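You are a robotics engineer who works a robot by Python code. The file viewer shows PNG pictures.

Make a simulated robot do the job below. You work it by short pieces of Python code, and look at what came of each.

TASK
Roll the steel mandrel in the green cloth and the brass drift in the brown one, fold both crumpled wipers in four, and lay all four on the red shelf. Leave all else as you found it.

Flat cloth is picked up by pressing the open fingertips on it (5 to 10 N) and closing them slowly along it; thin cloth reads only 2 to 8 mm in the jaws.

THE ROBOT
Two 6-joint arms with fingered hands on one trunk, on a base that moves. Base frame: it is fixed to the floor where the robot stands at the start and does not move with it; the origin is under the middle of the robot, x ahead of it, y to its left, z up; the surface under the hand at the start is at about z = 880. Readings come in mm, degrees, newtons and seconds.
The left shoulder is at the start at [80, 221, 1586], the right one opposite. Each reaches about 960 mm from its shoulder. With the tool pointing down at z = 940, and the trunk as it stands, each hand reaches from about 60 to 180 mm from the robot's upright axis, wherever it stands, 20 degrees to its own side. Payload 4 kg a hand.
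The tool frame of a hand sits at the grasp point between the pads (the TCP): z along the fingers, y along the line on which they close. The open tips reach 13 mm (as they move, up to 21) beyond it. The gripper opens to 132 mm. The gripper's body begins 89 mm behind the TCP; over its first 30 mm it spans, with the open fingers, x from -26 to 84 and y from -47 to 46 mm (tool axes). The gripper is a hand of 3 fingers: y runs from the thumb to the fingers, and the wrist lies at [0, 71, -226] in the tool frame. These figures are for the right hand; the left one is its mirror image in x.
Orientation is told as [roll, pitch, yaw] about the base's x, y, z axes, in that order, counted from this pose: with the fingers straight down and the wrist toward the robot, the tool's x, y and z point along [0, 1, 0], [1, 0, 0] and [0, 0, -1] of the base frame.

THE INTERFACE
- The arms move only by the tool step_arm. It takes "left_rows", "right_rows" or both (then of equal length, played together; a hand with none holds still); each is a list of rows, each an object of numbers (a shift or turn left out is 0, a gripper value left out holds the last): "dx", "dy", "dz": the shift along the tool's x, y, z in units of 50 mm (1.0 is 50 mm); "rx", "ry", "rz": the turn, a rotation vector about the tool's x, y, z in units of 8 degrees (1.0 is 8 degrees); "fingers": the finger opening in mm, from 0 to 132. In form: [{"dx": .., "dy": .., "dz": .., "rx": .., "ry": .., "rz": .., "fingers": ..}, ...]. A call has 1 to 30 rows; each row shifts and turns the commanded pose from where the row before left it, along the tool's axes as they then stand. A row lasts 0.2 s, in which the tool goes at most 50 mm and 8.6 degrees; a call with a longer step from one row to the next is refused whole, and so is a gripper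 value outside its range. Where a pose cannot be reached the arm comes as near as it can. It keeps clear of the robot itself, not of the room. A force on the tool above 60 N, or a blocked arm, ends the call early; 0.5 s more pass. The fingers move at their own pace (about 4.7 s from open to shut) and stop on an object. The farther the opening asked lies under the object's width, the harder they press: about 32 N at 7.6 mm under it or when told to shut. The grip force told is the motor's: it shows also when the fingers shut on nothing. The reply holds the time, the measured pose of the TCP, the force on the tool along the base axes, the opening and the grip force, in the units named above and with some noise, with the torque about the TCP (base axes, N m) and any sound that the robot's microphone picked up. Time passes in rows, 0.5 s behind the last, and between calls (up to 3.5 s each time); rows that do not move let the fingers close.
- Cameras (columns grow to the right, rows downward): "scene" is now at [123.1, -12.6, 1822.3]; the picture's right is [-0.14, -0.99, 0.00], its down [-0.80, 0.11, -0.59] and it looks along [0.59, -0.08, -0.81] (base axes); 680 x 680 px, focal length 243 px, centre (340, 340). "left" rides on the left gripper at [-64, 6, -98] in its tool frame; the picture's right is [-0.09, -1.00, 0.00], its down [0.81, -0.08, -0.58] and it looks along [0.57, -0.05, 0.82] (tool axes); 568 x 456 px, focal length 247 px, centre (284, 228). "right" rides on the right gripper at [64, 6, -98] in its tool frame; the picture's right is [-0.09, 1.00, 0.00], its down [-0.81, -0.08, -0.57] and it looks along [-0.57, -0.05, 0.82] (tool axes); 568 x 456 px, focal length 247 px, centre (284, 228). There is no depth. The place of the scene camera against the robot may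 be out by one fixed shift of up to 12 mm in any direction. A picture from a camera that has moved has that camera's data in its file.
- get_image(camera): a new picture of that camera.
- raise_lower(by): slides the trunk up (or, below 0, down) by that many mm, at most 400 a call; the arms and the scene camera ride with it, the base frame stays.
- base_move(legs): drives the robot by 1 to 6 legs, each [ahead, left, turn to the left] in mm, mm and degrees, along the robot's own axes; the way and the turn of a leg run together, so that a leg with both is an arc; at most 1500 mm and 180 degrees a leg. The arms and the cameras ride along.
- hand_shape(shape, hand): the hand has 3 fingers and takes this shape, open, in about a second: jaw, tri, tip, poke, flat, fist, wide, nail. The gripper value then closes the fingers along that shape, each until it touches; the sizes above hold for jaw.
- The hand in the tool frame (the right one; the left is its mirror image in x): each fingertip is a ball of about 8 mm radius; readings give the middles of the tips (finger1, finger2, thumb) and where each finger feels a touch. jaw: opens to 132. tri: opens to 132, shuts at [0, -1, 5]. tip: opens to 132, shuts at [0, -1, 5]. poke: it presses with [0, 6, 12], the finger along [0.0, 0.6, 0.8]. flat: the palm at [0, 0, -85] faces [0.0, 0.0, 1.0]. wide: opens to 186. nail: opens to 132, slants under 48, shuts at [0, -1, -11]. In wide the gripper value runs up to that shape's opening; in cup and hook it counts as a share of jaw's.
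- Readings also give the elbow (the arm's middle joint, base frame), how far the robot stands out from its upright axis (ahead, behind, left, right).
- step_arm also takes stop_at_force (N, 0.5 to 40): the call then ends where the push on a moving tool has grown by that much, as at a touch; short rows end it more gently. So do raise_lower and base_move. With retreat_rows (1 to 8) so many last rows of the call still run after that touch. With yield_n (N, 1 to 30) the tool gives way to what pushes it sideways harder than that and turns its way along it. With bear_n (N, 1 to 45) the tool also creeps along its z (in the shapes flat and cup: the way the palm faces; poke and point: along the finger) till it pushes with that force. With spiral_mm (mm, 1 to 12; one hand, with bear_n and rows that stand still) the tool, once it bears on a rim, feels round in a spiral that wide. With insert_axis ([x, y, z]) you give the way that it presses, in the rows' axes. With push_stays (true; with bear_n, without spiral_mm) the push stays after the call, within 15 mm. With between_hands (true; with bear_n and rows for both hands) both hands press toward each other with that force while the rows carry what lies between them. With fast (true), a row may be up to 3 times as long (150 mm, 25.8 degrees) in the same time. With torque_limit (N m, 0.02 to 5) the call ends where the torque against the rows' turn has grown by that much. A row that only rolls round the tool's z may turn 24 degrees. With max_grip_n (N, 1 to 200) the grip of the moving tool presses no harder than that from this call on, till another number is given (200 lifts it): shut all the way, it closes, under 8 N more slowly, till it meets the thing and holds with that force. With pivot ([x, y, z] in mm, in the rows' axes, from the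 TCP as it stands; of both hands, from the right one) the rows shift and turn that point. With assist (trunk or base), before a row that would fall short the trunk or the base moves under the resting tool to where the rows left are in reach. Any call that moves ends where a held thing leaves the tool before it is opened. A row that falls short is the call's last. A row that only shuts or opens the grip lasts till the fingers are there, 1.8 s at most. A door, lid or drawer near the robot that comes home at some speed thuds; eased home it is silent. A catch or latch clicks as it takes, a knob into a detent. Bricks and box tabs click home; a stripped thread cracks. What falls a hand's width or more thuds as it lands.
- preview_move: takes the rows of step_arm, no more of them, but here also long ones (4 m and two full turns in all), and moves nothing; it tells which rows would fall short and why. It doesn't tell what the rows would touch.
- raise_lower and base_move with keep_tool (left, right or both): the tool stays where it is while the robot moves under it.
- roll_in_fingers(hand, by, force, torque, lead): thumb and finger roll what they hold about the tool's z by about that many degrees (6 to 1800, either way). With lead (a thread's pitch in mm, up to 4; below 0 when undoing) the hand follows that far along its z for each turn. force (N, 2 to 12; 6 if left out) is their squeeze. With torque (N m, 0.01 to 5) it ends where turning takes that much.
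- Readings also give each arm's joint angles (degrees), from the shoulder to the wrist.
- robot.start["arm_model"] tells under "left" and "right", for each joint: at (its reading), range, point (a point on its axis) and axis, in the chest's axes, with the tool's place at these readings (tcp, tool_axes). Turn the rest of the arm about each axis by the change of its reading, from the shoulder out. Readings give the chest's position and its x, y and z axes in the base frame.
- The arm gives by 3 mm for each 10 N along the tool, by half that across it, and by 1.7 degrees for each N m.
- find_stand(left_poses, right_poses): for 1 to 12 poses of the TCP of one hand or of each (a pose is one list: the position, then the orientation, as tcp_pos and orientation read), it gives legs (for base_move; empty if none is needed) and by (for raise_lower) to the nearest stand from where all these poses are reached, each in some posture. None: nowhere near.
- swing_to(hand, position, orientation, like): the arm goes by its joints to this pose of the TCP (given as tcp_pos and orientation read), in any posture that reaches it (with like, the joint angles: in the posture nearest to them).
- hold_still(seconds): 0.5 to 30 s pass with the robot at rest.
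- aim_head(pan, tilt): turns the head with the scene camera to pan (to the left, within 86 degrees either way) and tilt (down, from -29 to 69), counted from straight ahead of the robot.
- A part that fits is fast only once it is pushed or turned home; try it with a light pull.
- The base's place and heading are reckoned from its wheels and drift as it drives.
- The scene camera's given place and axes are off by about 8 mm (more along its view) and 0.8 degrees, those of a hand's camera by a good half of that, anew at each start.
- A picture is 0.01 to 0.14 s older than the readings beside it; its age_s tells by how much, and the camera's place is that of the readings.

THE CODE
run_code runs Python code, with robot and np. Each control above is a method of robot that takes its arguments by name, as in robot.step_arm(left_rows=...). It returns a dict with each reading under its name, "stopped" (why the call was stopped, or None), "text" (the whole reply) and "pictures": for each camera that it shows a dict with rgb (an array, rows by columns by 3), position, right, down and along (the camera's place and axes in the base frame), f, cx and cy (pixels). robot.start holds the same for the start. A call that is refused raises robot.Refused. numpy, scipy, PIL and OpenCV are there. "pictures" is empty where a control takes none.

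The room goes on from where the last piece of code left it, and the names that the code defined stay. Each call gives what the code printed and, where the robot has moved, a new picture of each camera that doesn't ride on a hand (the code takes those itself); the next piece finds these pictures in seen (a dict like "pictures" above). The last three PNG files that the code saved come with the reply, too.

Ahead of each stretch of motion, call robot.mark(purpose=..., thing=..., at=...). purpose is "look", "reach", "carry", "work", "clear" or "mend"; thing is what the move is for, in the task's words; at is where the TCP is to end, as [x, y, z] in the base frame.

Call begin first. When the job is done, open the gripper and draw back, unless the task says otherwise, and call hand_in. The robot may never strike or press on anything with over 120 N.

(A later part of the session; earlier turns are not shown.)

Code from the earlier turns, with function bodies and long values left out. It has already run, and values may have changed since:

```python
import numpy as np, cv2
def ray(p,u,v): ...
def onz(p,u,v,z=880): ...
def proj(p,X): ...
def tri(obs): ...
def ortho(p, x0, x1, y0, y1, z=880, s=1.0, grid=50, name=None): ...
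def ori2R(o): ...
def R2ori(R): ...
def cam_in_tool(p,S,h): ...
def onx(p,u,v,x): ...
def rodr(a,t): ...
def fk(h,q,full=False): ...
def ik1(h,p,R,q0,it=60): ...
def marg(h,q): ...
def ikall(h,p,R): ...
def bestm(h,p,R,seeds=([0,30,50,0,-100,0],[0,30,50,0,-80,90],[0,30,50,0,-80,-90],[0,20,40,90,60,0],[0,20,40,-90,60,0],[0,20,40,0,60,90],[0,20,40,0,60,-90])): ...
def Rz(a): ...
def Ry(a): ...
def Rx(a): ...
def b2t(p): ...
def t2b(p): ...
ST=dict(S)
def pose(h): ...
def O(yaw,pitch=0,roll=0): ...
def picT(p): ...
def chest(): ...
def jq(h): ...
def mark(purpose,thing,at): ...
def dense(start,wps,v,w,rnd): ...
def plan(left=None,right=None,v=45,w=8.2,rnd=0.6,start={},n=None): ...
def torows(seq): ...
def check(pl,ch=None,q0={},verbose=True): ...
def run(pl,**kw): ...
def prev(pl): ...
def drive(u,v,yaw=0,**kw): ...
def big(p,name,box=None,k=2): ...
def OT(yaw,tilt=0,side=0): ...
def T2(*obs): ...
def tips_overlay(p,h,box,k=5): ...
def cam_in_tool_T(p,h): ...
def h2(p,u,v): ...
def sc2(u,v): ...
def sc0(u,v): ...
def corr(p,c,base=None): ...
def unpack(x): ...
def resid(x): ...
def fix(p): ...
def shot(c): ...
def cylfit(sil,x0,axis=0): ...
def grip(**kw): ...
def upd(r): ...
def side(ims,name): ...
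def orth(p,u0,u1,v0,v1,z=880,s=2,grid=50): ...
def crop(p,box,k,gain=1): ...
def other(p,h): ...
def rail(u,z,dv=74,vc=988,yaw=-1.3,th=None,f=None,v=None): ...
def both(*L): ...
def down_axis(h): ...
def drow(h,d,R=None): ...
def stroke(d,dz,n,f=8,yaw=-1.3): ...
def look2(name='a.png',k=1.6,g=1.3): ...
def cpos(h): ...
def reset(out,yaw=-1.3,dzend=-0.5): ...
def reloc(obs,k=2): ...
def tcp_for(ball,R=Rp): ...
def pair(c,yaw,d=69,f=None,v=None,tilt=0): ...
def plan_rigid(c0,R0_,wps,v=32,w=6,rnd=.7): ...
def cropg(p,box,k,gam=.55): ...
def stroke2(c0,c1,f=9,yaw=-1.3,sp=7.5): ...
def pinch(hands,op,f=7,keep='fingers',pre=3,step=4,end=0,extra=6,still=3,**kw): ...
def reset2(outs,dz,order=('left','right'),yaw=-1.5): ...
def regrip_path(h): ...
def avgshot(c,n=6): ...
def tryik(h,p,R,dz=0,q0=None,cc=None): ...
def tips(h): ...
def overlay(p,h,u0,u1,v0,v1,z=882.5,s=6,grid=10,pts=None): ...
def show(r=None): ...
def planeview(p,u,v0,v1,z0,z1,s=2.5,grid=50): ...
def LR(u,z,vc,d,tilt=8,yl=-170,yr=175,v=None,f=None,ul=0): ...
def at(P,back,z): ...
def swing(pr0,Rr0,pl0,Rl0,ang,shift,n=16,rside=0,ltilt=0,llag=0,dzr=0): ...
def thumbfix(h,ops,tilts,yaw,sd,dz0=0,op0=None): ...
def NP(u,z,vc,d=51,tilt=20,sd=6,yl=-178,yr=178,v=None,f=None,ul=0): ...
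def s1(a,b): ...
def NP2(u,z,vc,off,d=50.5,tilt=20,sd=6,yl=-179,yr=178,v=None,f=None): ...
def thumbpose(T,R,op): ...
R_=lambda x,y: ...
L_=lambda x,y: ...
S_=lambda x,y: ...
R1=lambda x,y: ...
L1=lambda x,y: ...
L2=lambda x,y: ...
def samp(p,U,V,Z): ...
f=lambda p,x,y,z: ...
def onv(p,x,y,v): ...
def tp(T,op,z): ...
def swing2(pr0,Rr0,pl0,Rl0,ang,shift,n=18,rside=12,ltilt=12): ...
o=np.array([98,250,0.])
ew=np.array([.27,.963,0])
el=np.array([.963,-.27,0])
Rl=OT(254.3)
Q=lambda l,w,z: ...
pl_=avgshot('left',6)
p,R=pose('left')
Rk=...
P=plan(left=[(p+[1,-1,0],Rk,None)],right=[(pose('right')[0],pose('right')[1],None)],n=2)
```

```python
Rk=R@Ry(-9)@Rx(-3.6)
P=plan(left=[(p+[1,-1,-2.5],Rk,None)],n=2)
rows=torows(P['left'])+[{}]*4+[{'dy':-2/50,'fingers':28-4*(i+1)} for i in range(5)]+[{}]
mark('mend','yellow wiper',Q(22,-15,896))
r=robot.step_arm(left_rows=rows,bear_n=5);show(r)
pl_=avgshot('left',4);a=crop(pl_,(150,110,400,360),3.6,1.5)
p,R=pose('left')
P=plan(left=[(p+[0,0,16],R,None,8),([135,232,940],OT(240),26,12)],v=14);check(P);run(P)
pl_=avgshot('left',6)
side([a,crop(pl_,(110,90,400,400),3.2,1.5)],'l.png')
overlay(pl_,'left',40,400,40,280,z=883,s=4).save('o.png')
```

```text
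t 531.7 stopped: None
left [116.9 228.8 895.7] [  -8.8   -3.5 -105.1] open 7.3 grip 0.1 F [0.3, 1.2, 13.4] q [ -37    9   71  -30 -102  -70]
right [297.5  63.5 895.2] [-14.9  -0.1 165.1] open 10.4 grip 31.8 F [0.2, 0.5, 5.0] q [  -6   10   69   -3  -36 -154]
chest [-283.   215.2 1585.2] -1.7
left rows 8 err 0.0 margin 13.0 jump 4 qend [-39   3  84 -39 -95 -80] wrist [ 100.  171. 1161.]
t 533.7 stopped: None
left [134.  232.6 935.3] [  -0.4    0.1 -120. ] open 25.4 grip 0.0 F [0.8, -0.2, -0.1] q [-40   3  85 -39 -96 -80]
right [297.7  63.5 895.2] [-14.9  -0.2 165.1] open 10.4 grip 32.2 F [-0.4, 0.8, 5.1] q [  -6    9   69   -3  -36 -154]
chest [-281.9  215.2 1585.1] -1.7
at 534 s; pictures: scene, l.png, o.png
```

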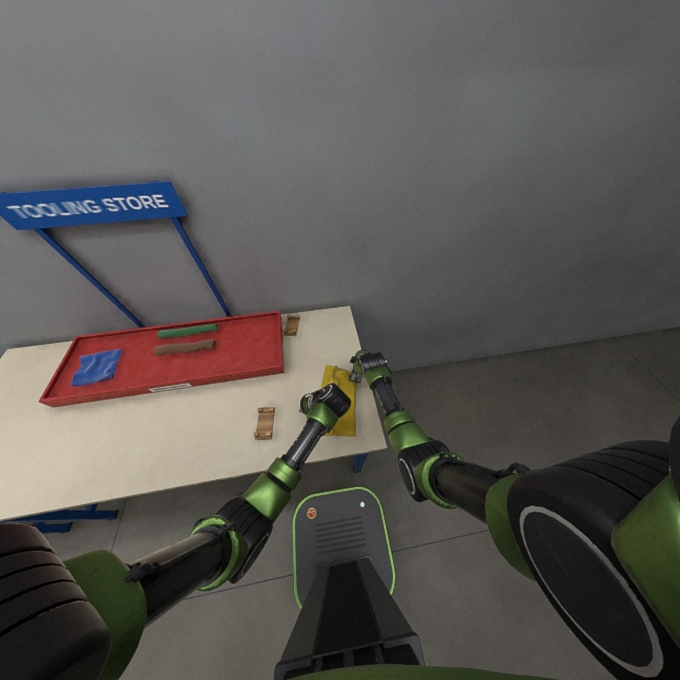

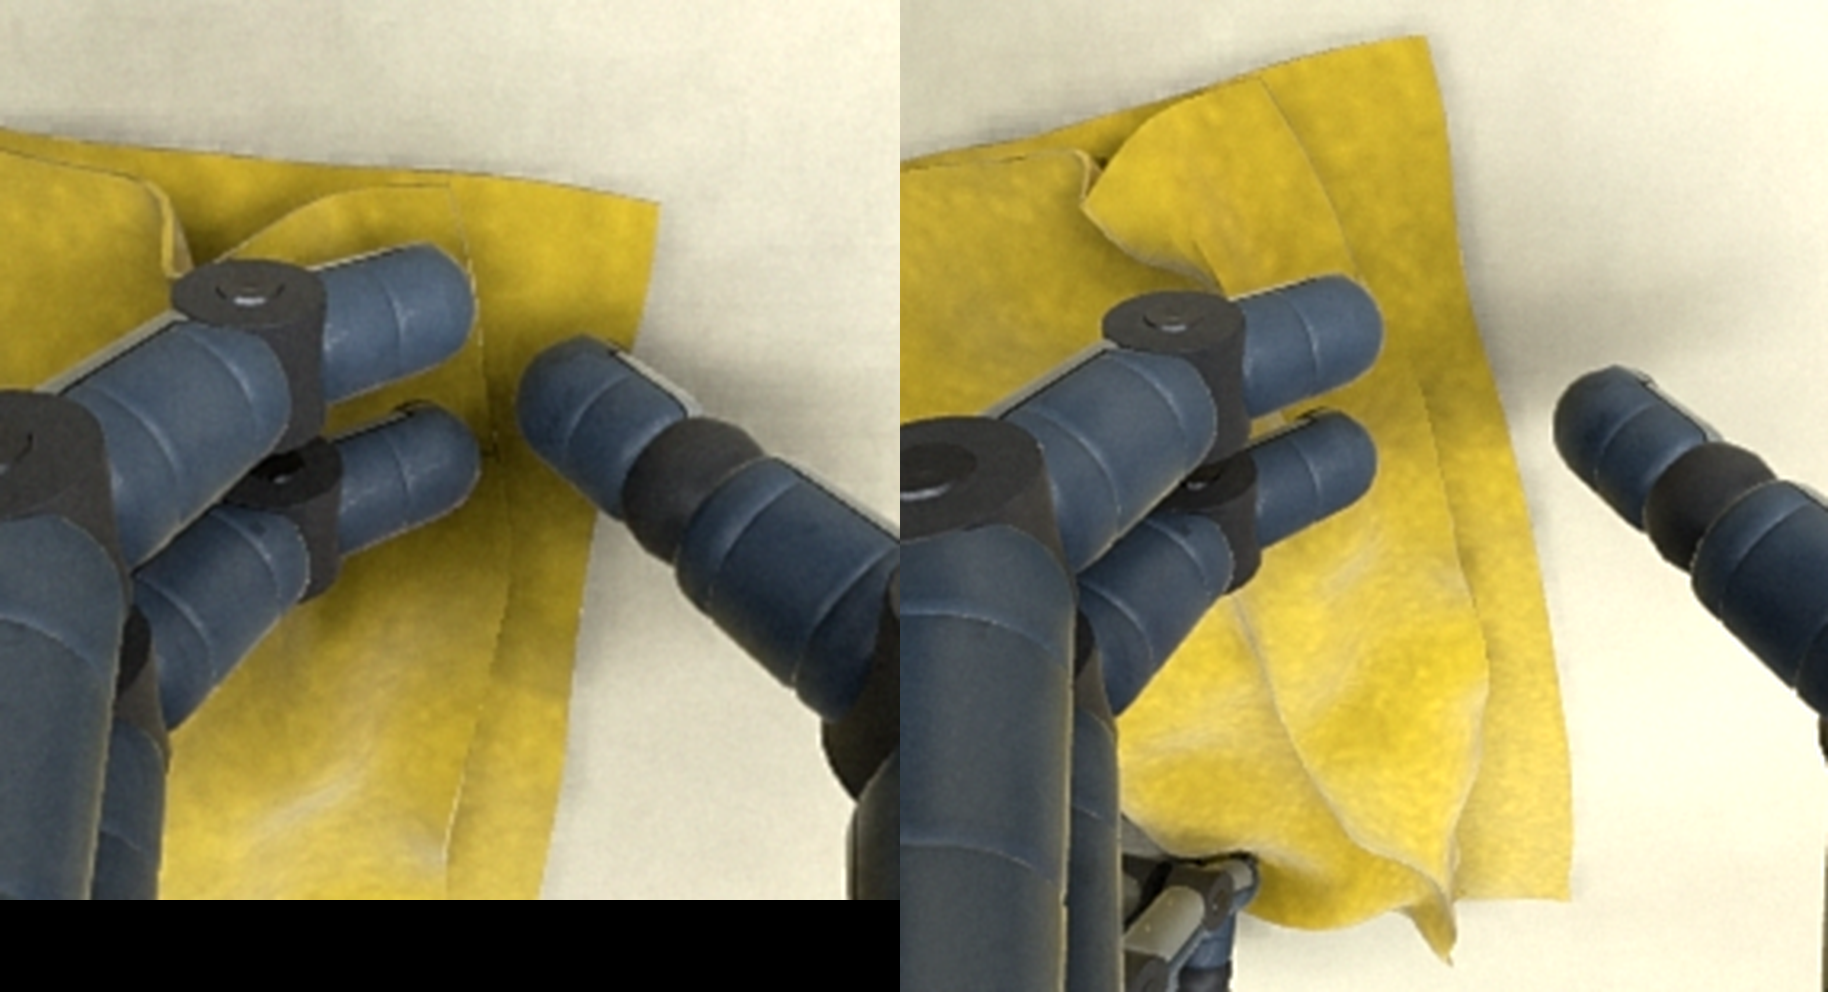

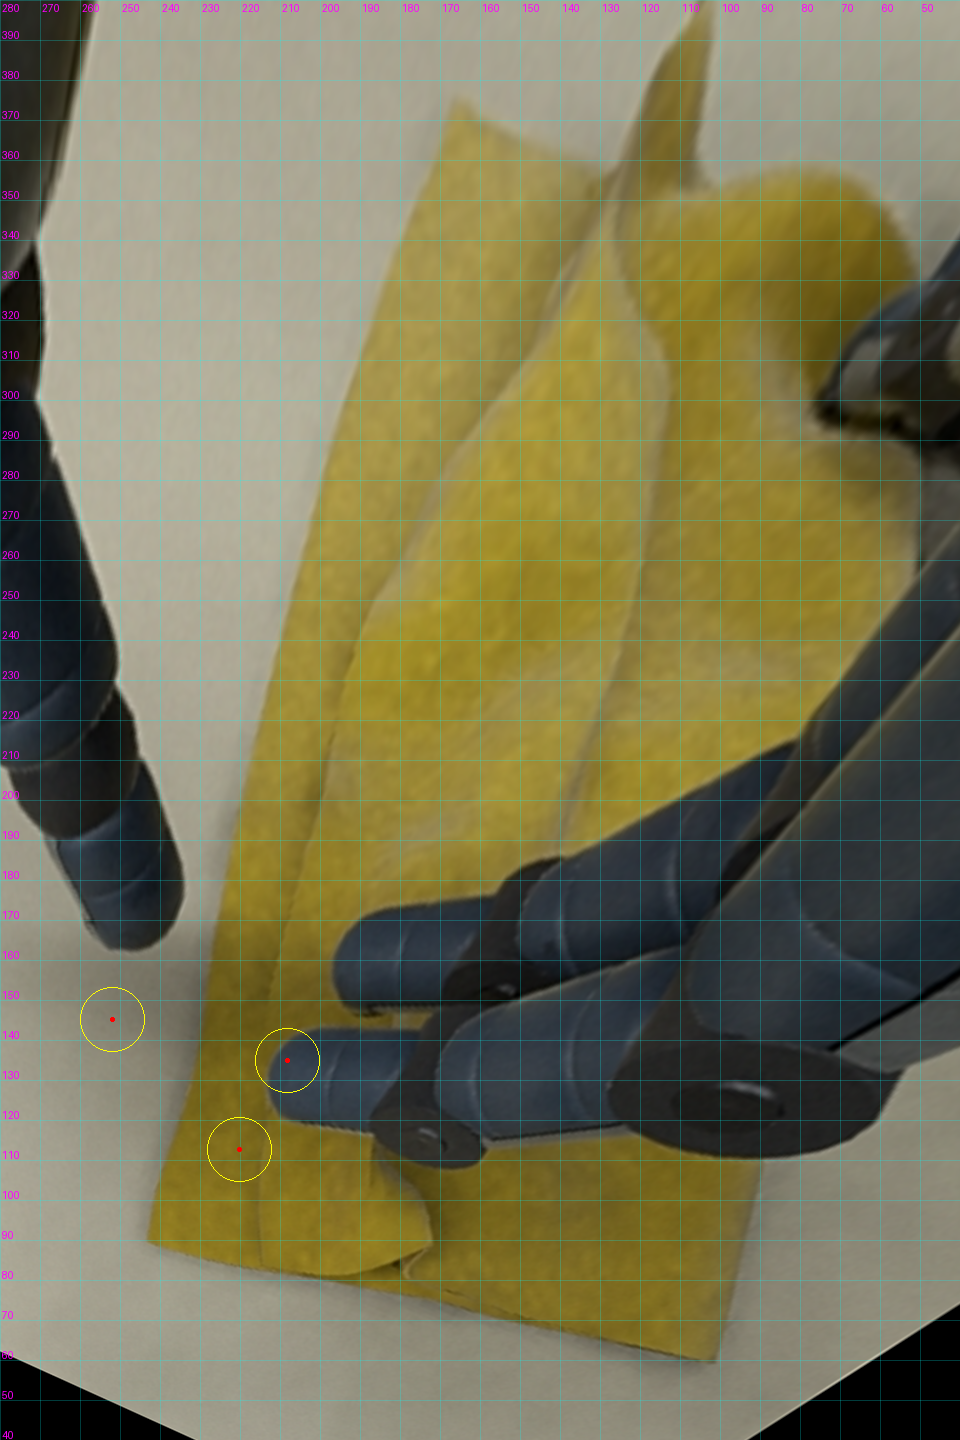

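```python
P=plan(left=[([230,215,965],OT(205,0,-3),29),([338,165,955],OT(168,0,-3),29)],v=30);check(P)
mark('reach','yellow wiper',[338,165,955])
run(P)
pl_=avgshot('left',8);pr=avgshot('right',6);ps=avgshot('scene',6)
big(pl_,'l.png',None,2.4)
overlay(pl_,'left',250,410,40,220,z=883,s=6).save('o.png')
crop(pr,(190,230,400,360),7,1.6).save('r.png')
```

```text
left rows 12 err 0.0 margin 14.3 jump 10 qend [ -26   26   56  -12  -42 -158] wrist [ 269.  191. 1175.]
t 536.7 stopped: None
left [338.1 164.8 955. ] [  3.2   0.6 167.7] open 28.3 grip 0.0 F [-0.5, -0.8, 1.1] q [ -26   24   59  -11  -44 -158]
right [297.9  63.4 895.2] [-14.9  -0.2 165.1] open 10.4 grip 31.8 F [-0.3, 0.6, 5.2] q [  -6    9   69   -3  -36 -154]
chest [-280.9  215.  1585.1] -1.7
at 537 s; pictures: scene, l.png, o.png, r.png
```

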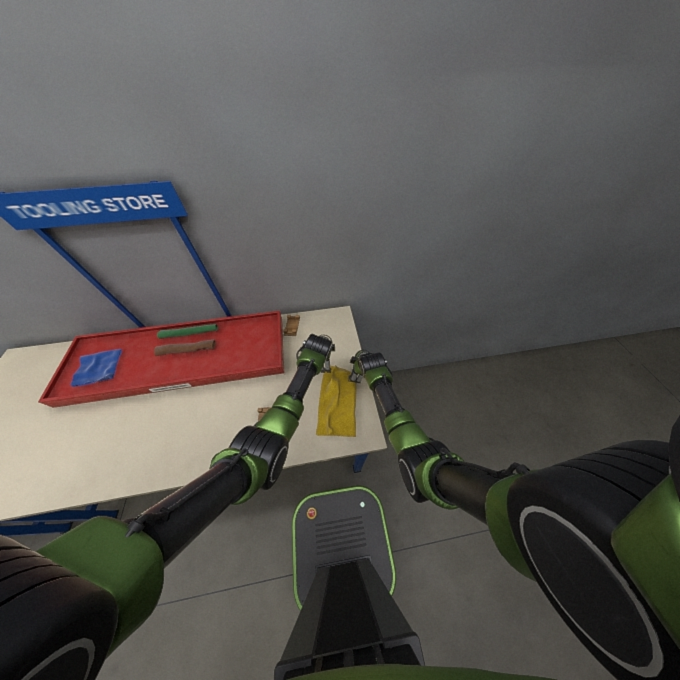

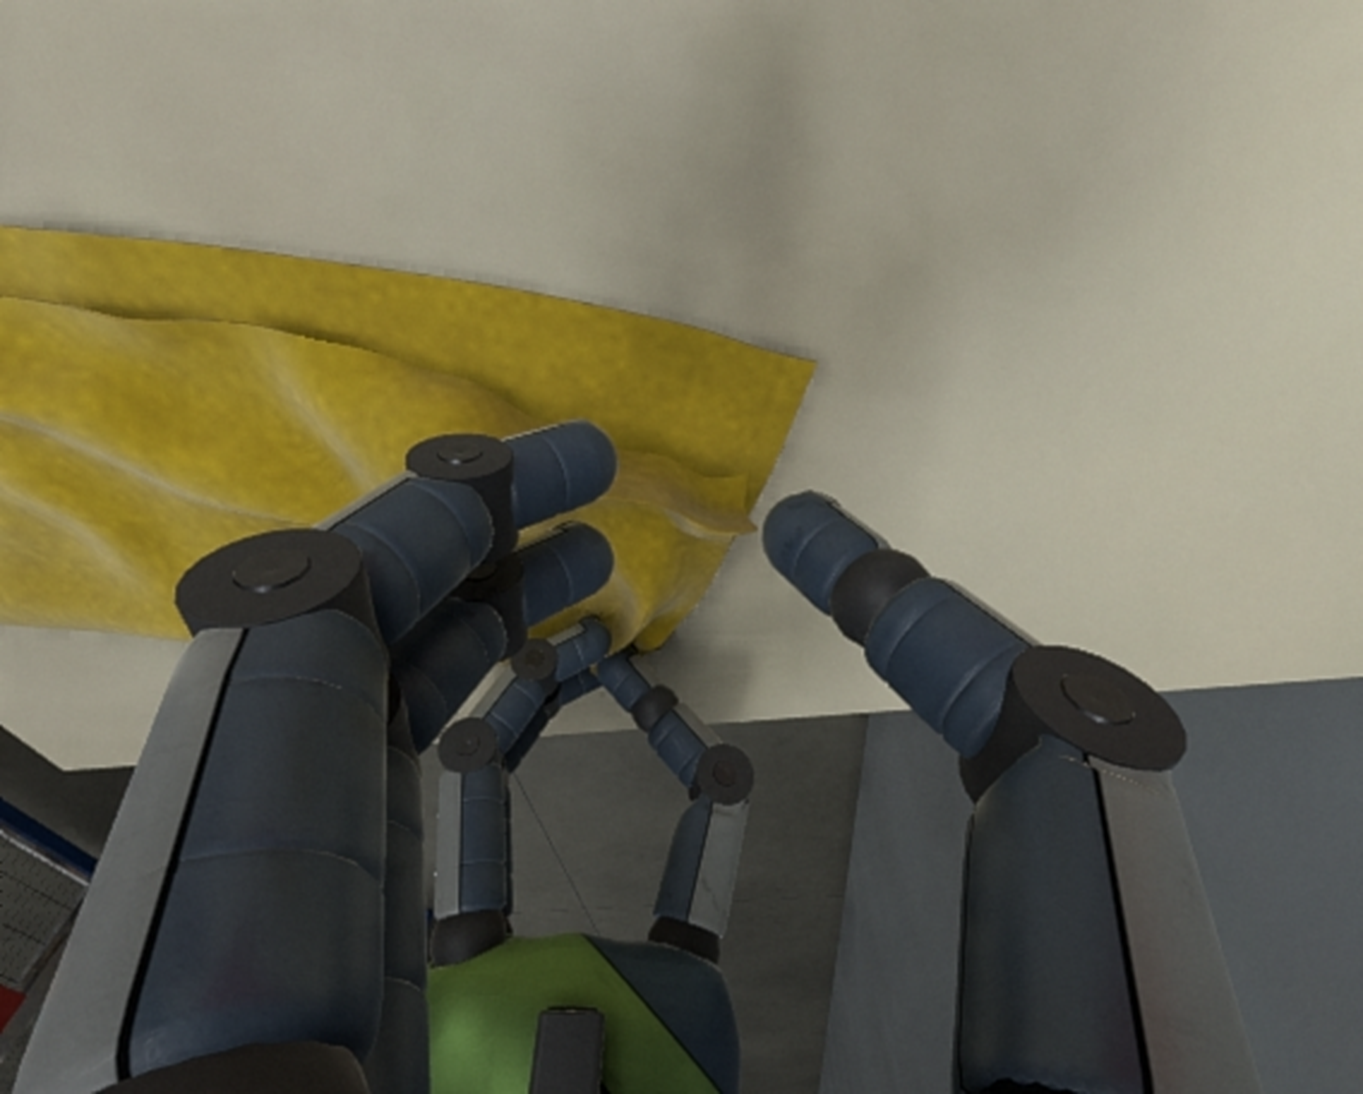

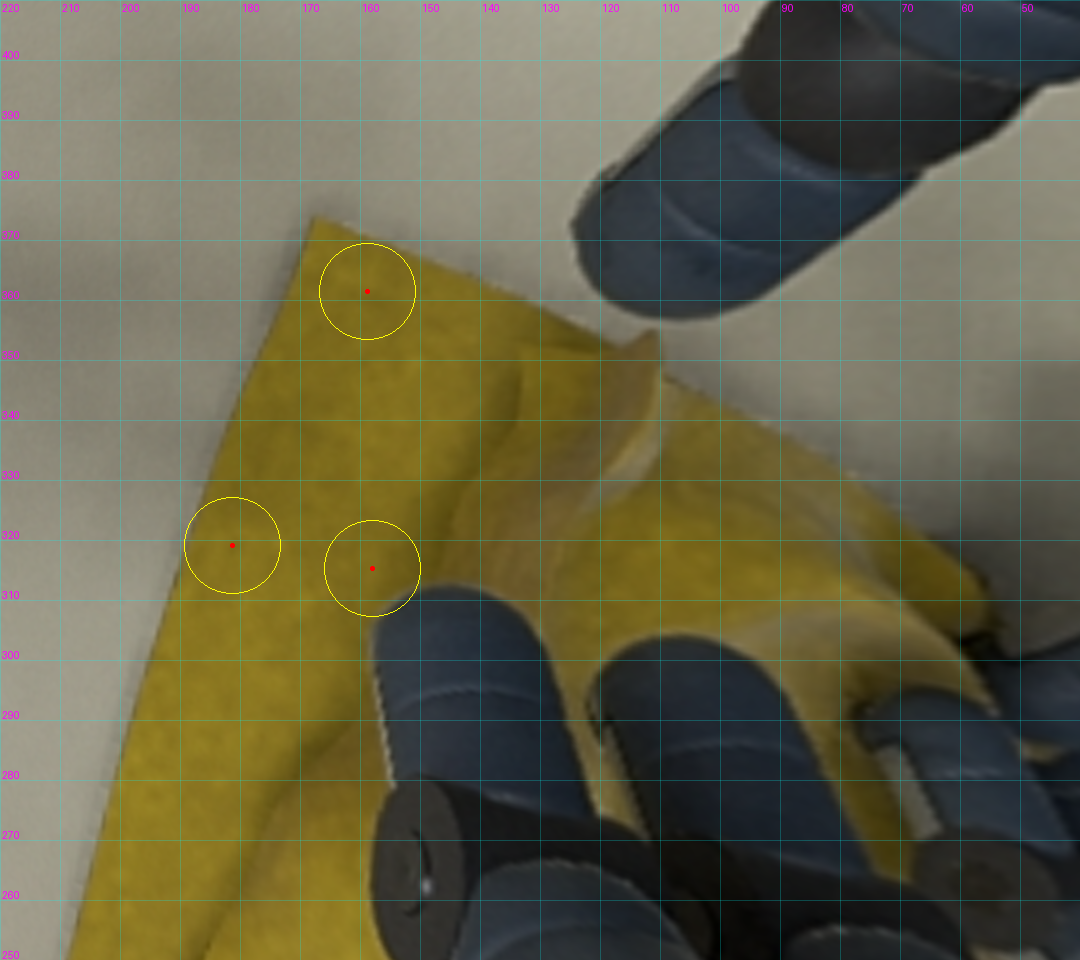

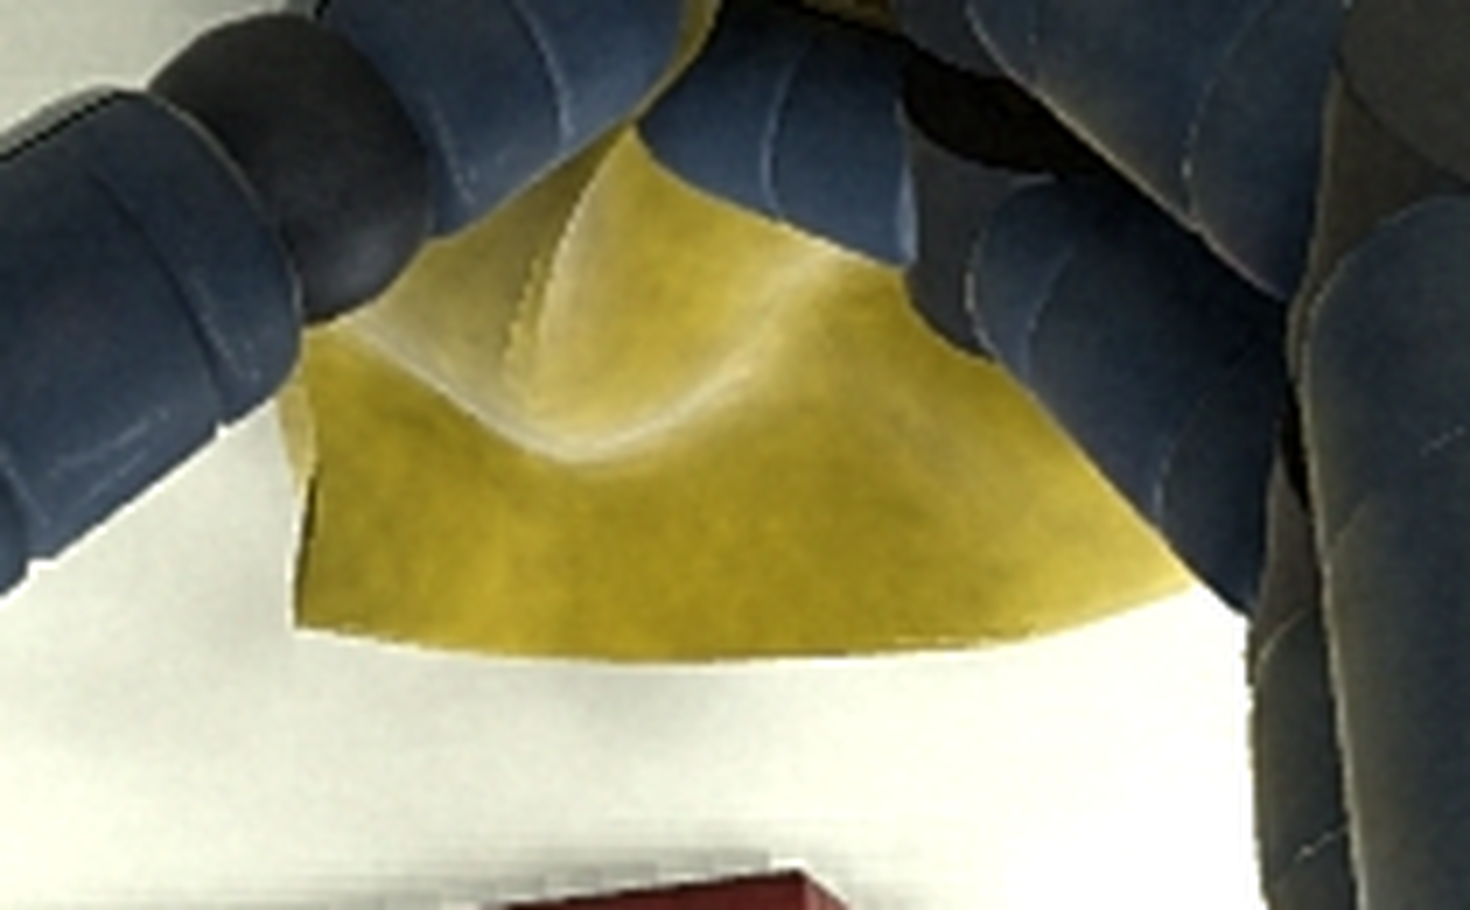

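```python
X,res=tri([(pl_,757/2.4,528/2.4),(pr,190+296/7,230+627/7)]);print('apex',np.round(X,1),res)
for q in [(700,530),(640,503)]:
    for z in (900,908,915):
        Y=onz(pl_,q[0]/2.4,q[1]/2.4,z);print(q,np.round(Y),np.round((proj(pr,Y)-[190,230])*7))
for nm,q in dict(corner=(748,476),e1=(690,472),e2=(640,452),e3=(520,410),e4=(400,365),e5=(250,325)).items(): print(nm,f(pl_,*q,883),f(pl_,*q,892))
for nm,q in dict(lc=(816,362),l1=(690,325),l2=(560,298),l3=(300,258),s1=(760,490)).items(): print(nm,f(pl_,*q,882))
crop(pl_,(170,130,350,290),8,1.6).save('l.png')
```

```text
apex [354.2 128.3 906.2] [array([1.7, 0.8]), array([ 1.9, -0.7])]
(700, 530) [336. 126. 900.] [476. 517.]
(700, 530) [337. 132. 908.] [496. 624.]
(700, 530) [337. 137. 915.] [514. 719.]
(640, 503) [320. 138. 900.] [687. 534.]
(640, 503) [321. 143. 908.] [696. 638.]
(640, 503) [322. 148. 915.] [705. 730.]
corner [352.8 132.8 883. ] [352.2 138.3 892. ]
e1 [334.6 136.5 883. ] [335.  141.9 892. ]
e2 [320.  145.5 883. ] [321.2 150.3 892. ]
e3 [287.1 163.5 883. ] [290.2 167.4 892. ]
e4 [257.7 180.8 883. ] [262.3 183.7 892. ]
e5 [222.3 196.1 883. ] [228.9 198.2 892. ]
lc [373.8 167.3 882. ]
l1 [339.5 181.7 882. ]
l2 [306.3 192.8 882. ]
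l3 [243.4 210.  882. ]
s1 [356.5 126.4 882. ]
at 537 s; pictures: l.png
```

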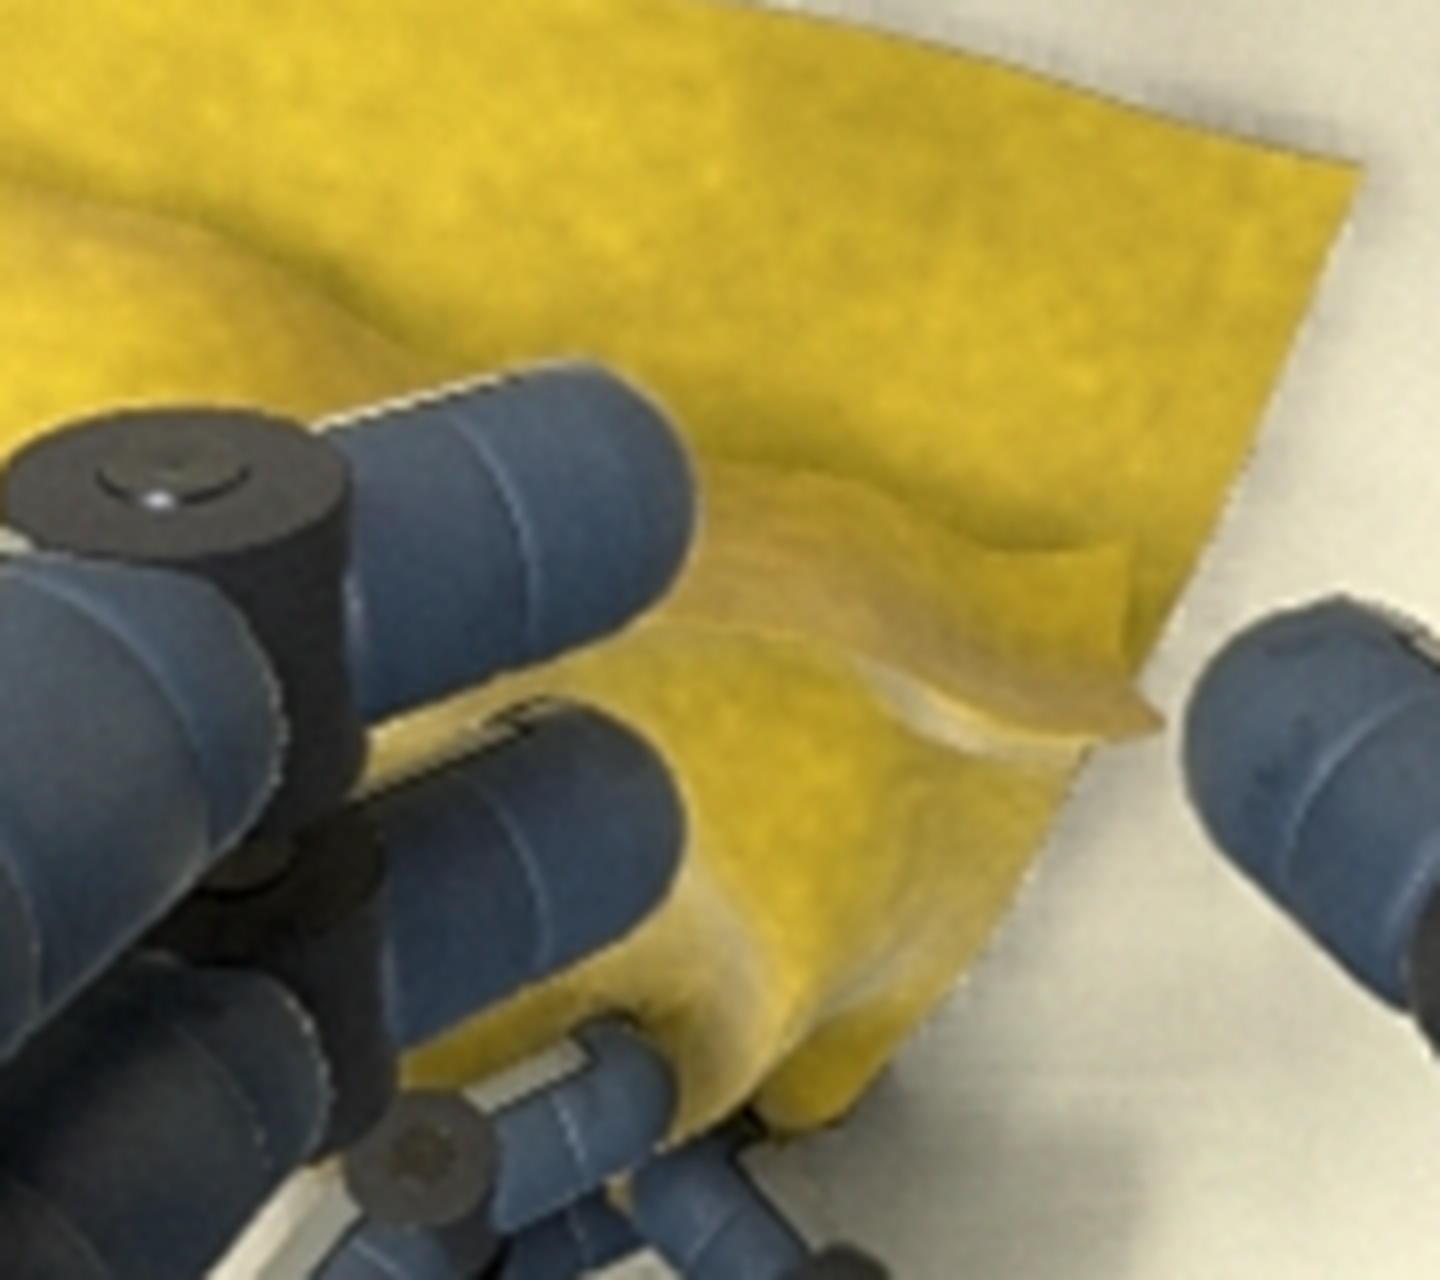

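```python
mark('reach','yellow wiper',[327,138,898])
r=robot.raise_lower(by=-70,keep_tool='both');show(r)
o=np.array([373.8,167.3,0.]);el=np.array([-.935,.354,0]);ew=np.array([.354,.935,0])
Q=lambda l,w,z:o+l*el+w*ew+[0,0,z]
Rl=OT(160.5,-1)
P=plan(left=[(Q(34,-20,928),Rl,33,12),(Q(34,-24,917),Rl,33,6),(Q(34,-35,909),Rl,33,5),(Q(34,-44,898.5),Rl,33,5)],v=8);check(P)
run(P)
pl_=avgshot('left',6);pr=avgshot('right',4)
side([overlay(pl_,'left',270,390,80,210,z=883,s=7),crop(pl_,(170,110,400,340),4.3,1.5)],'o.png')
```

```text
t 538.5 stopped: None
left [337.5 164.5 955.4] [  3.2   0.6 167.8] open 28.3 grip 0.0 F [0.0, -0.3, 0.9] q [ -26   22   73   -9  -56 -161]
right [298.2  63.1 895.3] [-14.9  -0.1 165. ] open 10.4 grip 31.9 F [0.2, 1.3, 3.8] q [  -6    7   84   -2  -48 -154]
chest [-281.   215.2 1515.5] -1.7
left rows 13 err 0.0 margin 3.4 jump 3 qend [ -29   27   56   -9  -45 -165] wrist [ 264.  162. 1120.]
t 541.2 stopped: None
left [326.9 137.9 898.4] [  0.   -0.9 160.8] open 32.2 grip 0.1 F [0.5, -0.3, 1.4] q [ -29   26   59  -10  -47 -164]
right [298.3  63.1 895.3] [-15.   -0.2 165. ] open 10.4 grip 32.5 F [0.0, 1.2, 3.7] q [  -6    7   84   -2  -49 -154]
chest [-281.   215.  1515.6] -1.7
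at 541 s; pictures: scene, o.png
```

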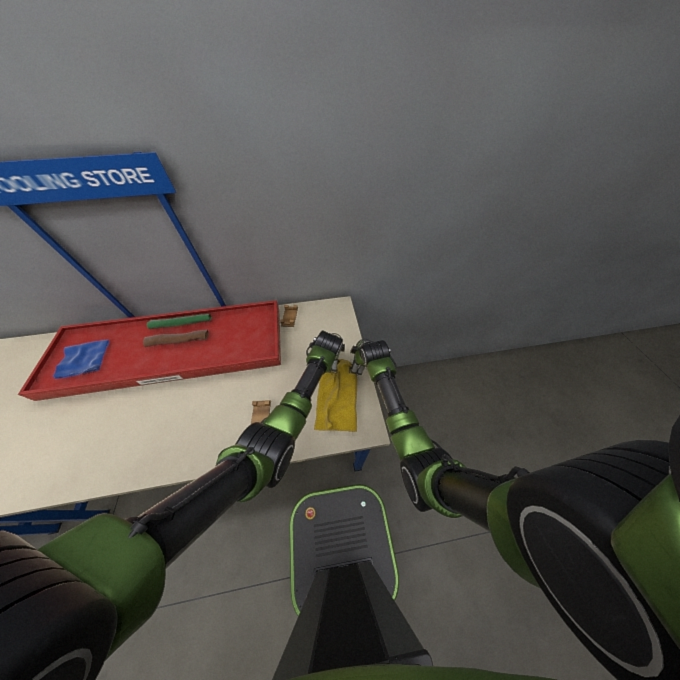

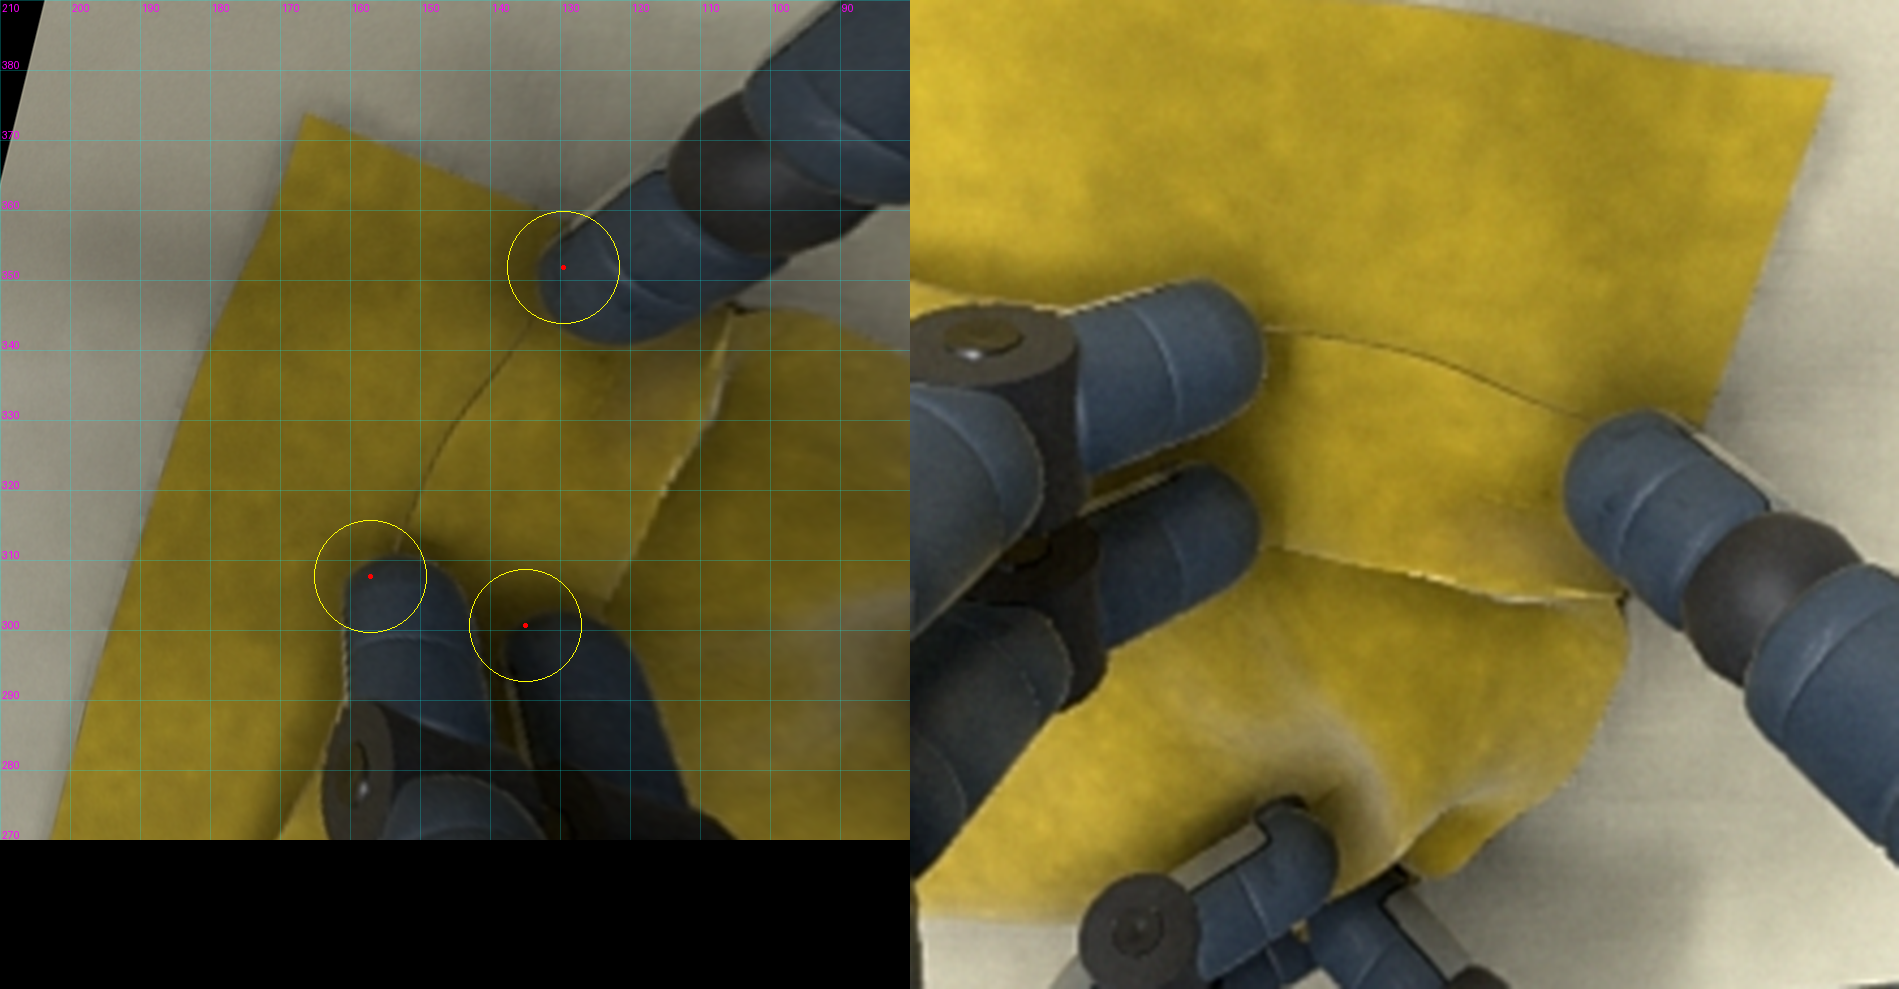

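```python
Rl2=OT(160.5,-0.5)@Ry(-3)
print([np.round(Q(34,-44,897)+Rl2@np.array(t),1) for t in ST['left_fingertips']])
if (Rl2@np.array(ST['left_fingertips'][1]))[2]>(Rl2@np.array(ST['left_fingertips'][0]))[2]: Rl2=OT(160.5,-0.5)@Ry(3)
P=plan(left=[(Q(35,-44,896.3),Rl2,None,2),(Q(35.5,-19,896),Rl2,None,4.5)],v=5,rnd=0.2);check(P)
mark('work','yellow wiper',Q(35.5,-19,896))
run(P)
pl_=avgshot('left',6);pr=avgshot('right',4)
side([overlay(pl_,'left',270,390,90,220,z=883,s=7),crop(pl_,(170,110,400,340),4.3,1.5)],'o.png')
```

```text
[array([307.4, 157.6, 892.7]), array([300.3, 135.6, 890.7]), array([351.4, 129.8, 892.9])]
left rows 8 err 0.0 margin 6.1 jump 3 qend [ -27   26   57  -12  -45 -166] wrist [ 265.  174. 1117.]
t 543.3 stopped: None
left [333.6 162.  896.3] [ -2.5  -0.3 160.4] open 33.5 grip 0.0 F [-0.1, -1.5, 1.9] q [ -28   24   61  -11  -46 -166]
right [298.3  63.1 895.3] [-14.9  -0.2 165. ] open 10.3 grip 32.2 F [0.0, 1.5, 3.8] q [  -6    7   84   -2  -49 -154]
chest [-281.2  215.1 1515.6] -1.7
at 543 s; pictures: scene, o.png
```

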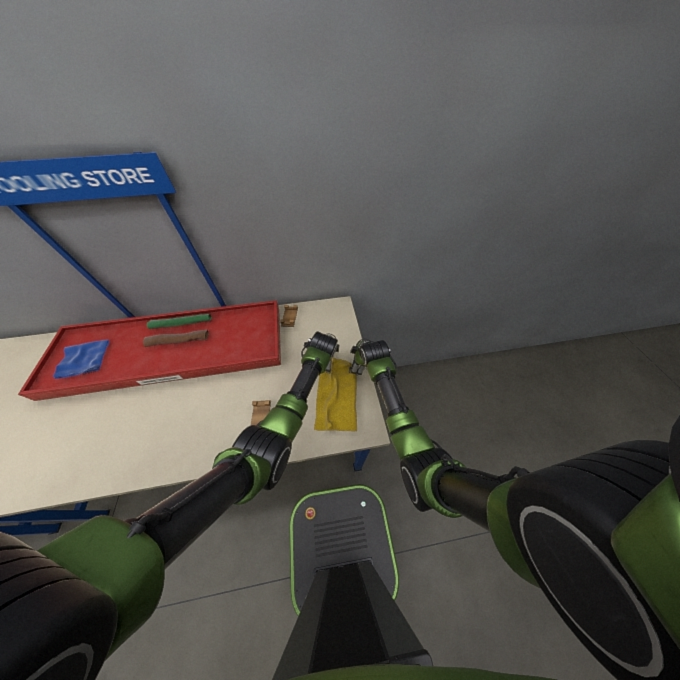

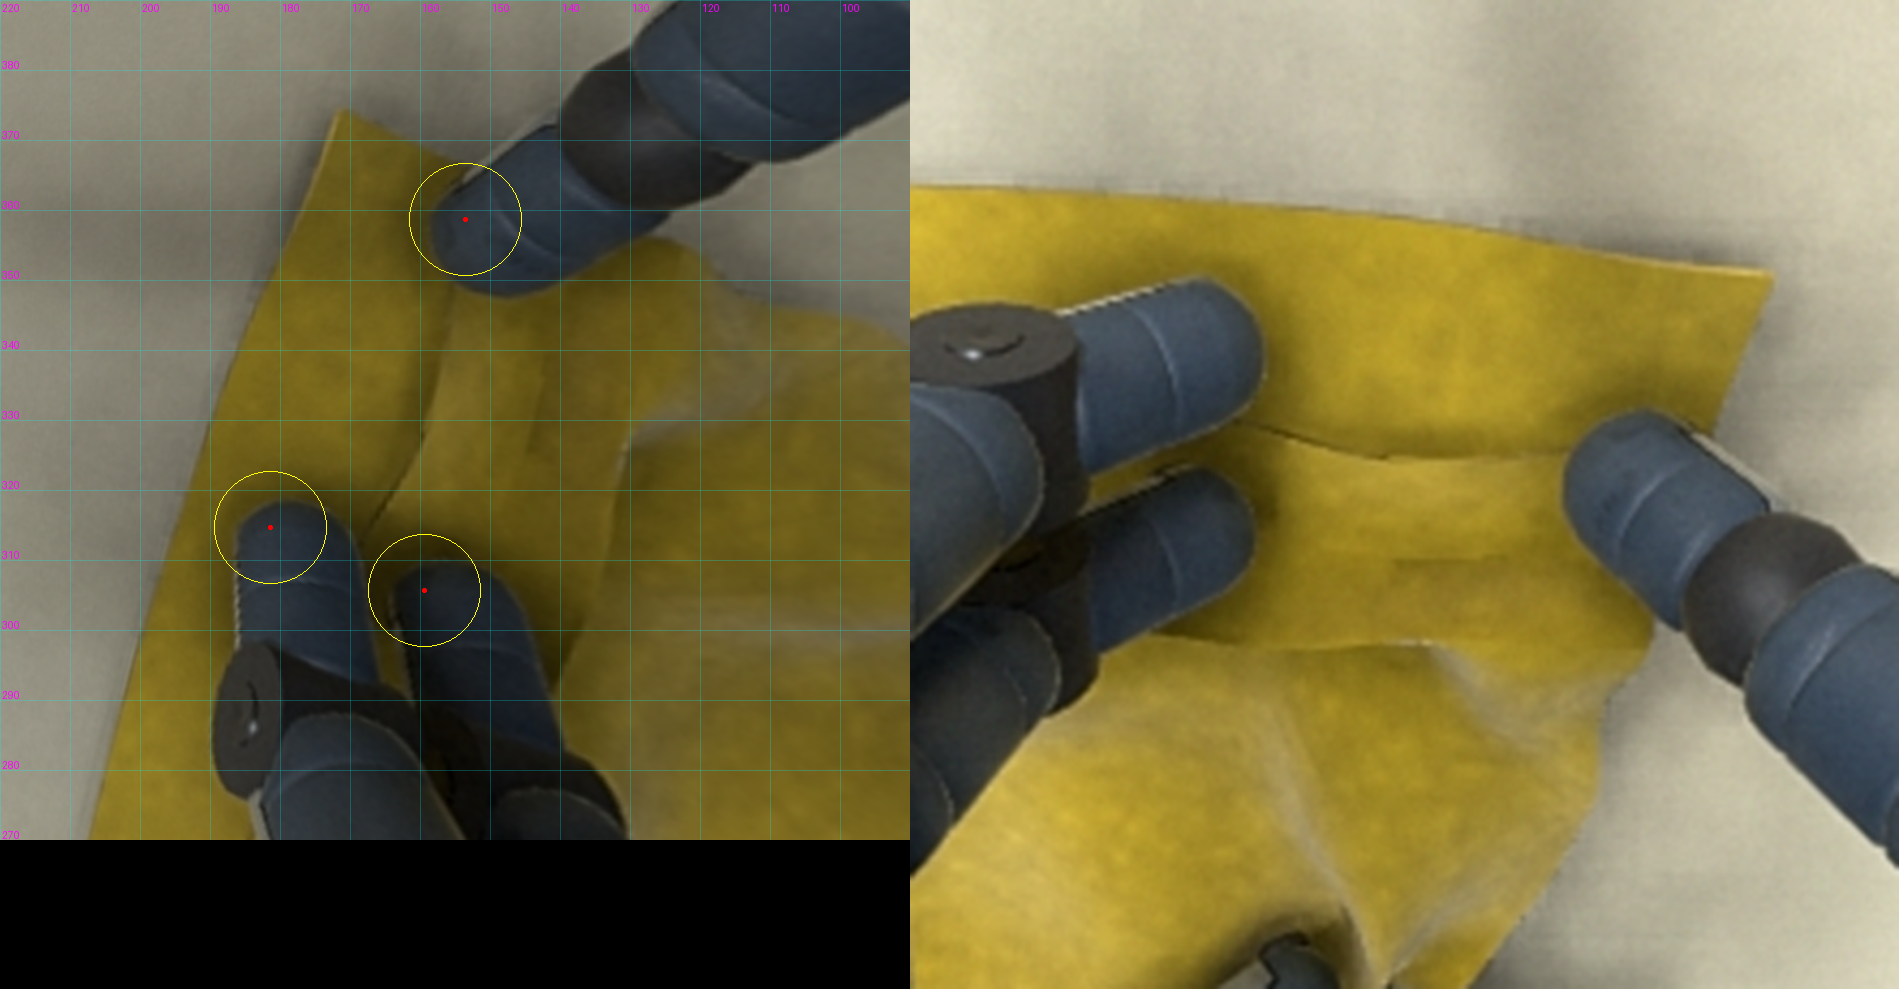

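```python
p,R=pose('left')
P=plan(left=[(p+ew*5-el*1,R,None)],n=2);run(P)
ops=[33.5]*6+[30,26.5,23,19.5,16,12.5,9,5.5,2,0,0,0]
tl=[-2,-3.6,-3.6,-3.6,-3.6,-3.6]+list(np.linspace(-3.8,-8,10))+[-8,-8]
S=thumbfix('left',ops,tl,160.5,0,dz0=[-.5,-1.5]+[-2]*16,op0=33.5)
check(S)
mark('work','yellow wiper',S['left'][-1][0])
run(S,bear_n=14);print(ST['left_fingertips'])
pl_=avgshot('left',6);pr=avgshot('right',4)
side([crop(pl_,(170,110,400,340),4.3,1.5),crop(pr,(170,200,400,400),4.3,1.5)],'o.png')
```

```text
t 544.4 stopped: None
left [336.7 166.6 896.4] [ -2.5  -0.4 160.4] open 32.9 grip 0.0 F [-0.8, -2.1, 3.3] q [ -27   25   60  -11  -46 -167]
right [298.3  63.1 895.3] [-15.   -0.1 165. ] open 10.3 grip 32.3 F [0.3, 1.6, 4.0] q [  -6    7   84   -2  -48 -154]
chest [-281.4  215.  1515.6] -1.7
left rows 18 err 0.3 margin 0.0 jump 5 qend [ -24   36   42   -2  -45 -172] wrist [ 319.  185. 1123.]
t 548.3 stopped: None
left [353.7 159.8 891.3] [  2.5  -7.6 160.2] open 9.8 grip 32.2 F [-4.1, 0.3, 15.8] q [ -24   35   43   -2  -46 -172]
right [297.8  63.2 895.3] [-14.9  -0.1 165. ] open 10.3 grip 32.1 F [1.3, 1.2, 2.5] q [  -6    7   84   -2  -48 -154]
chest [-283.1  215.2 1515.6] -1.7
[[-12.3, 6.5, 1.7], [11.7, 6.2, 2.1], [-1.0, -0.7, -2.2]]
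at 548 s; pictures: scene, o.png
```

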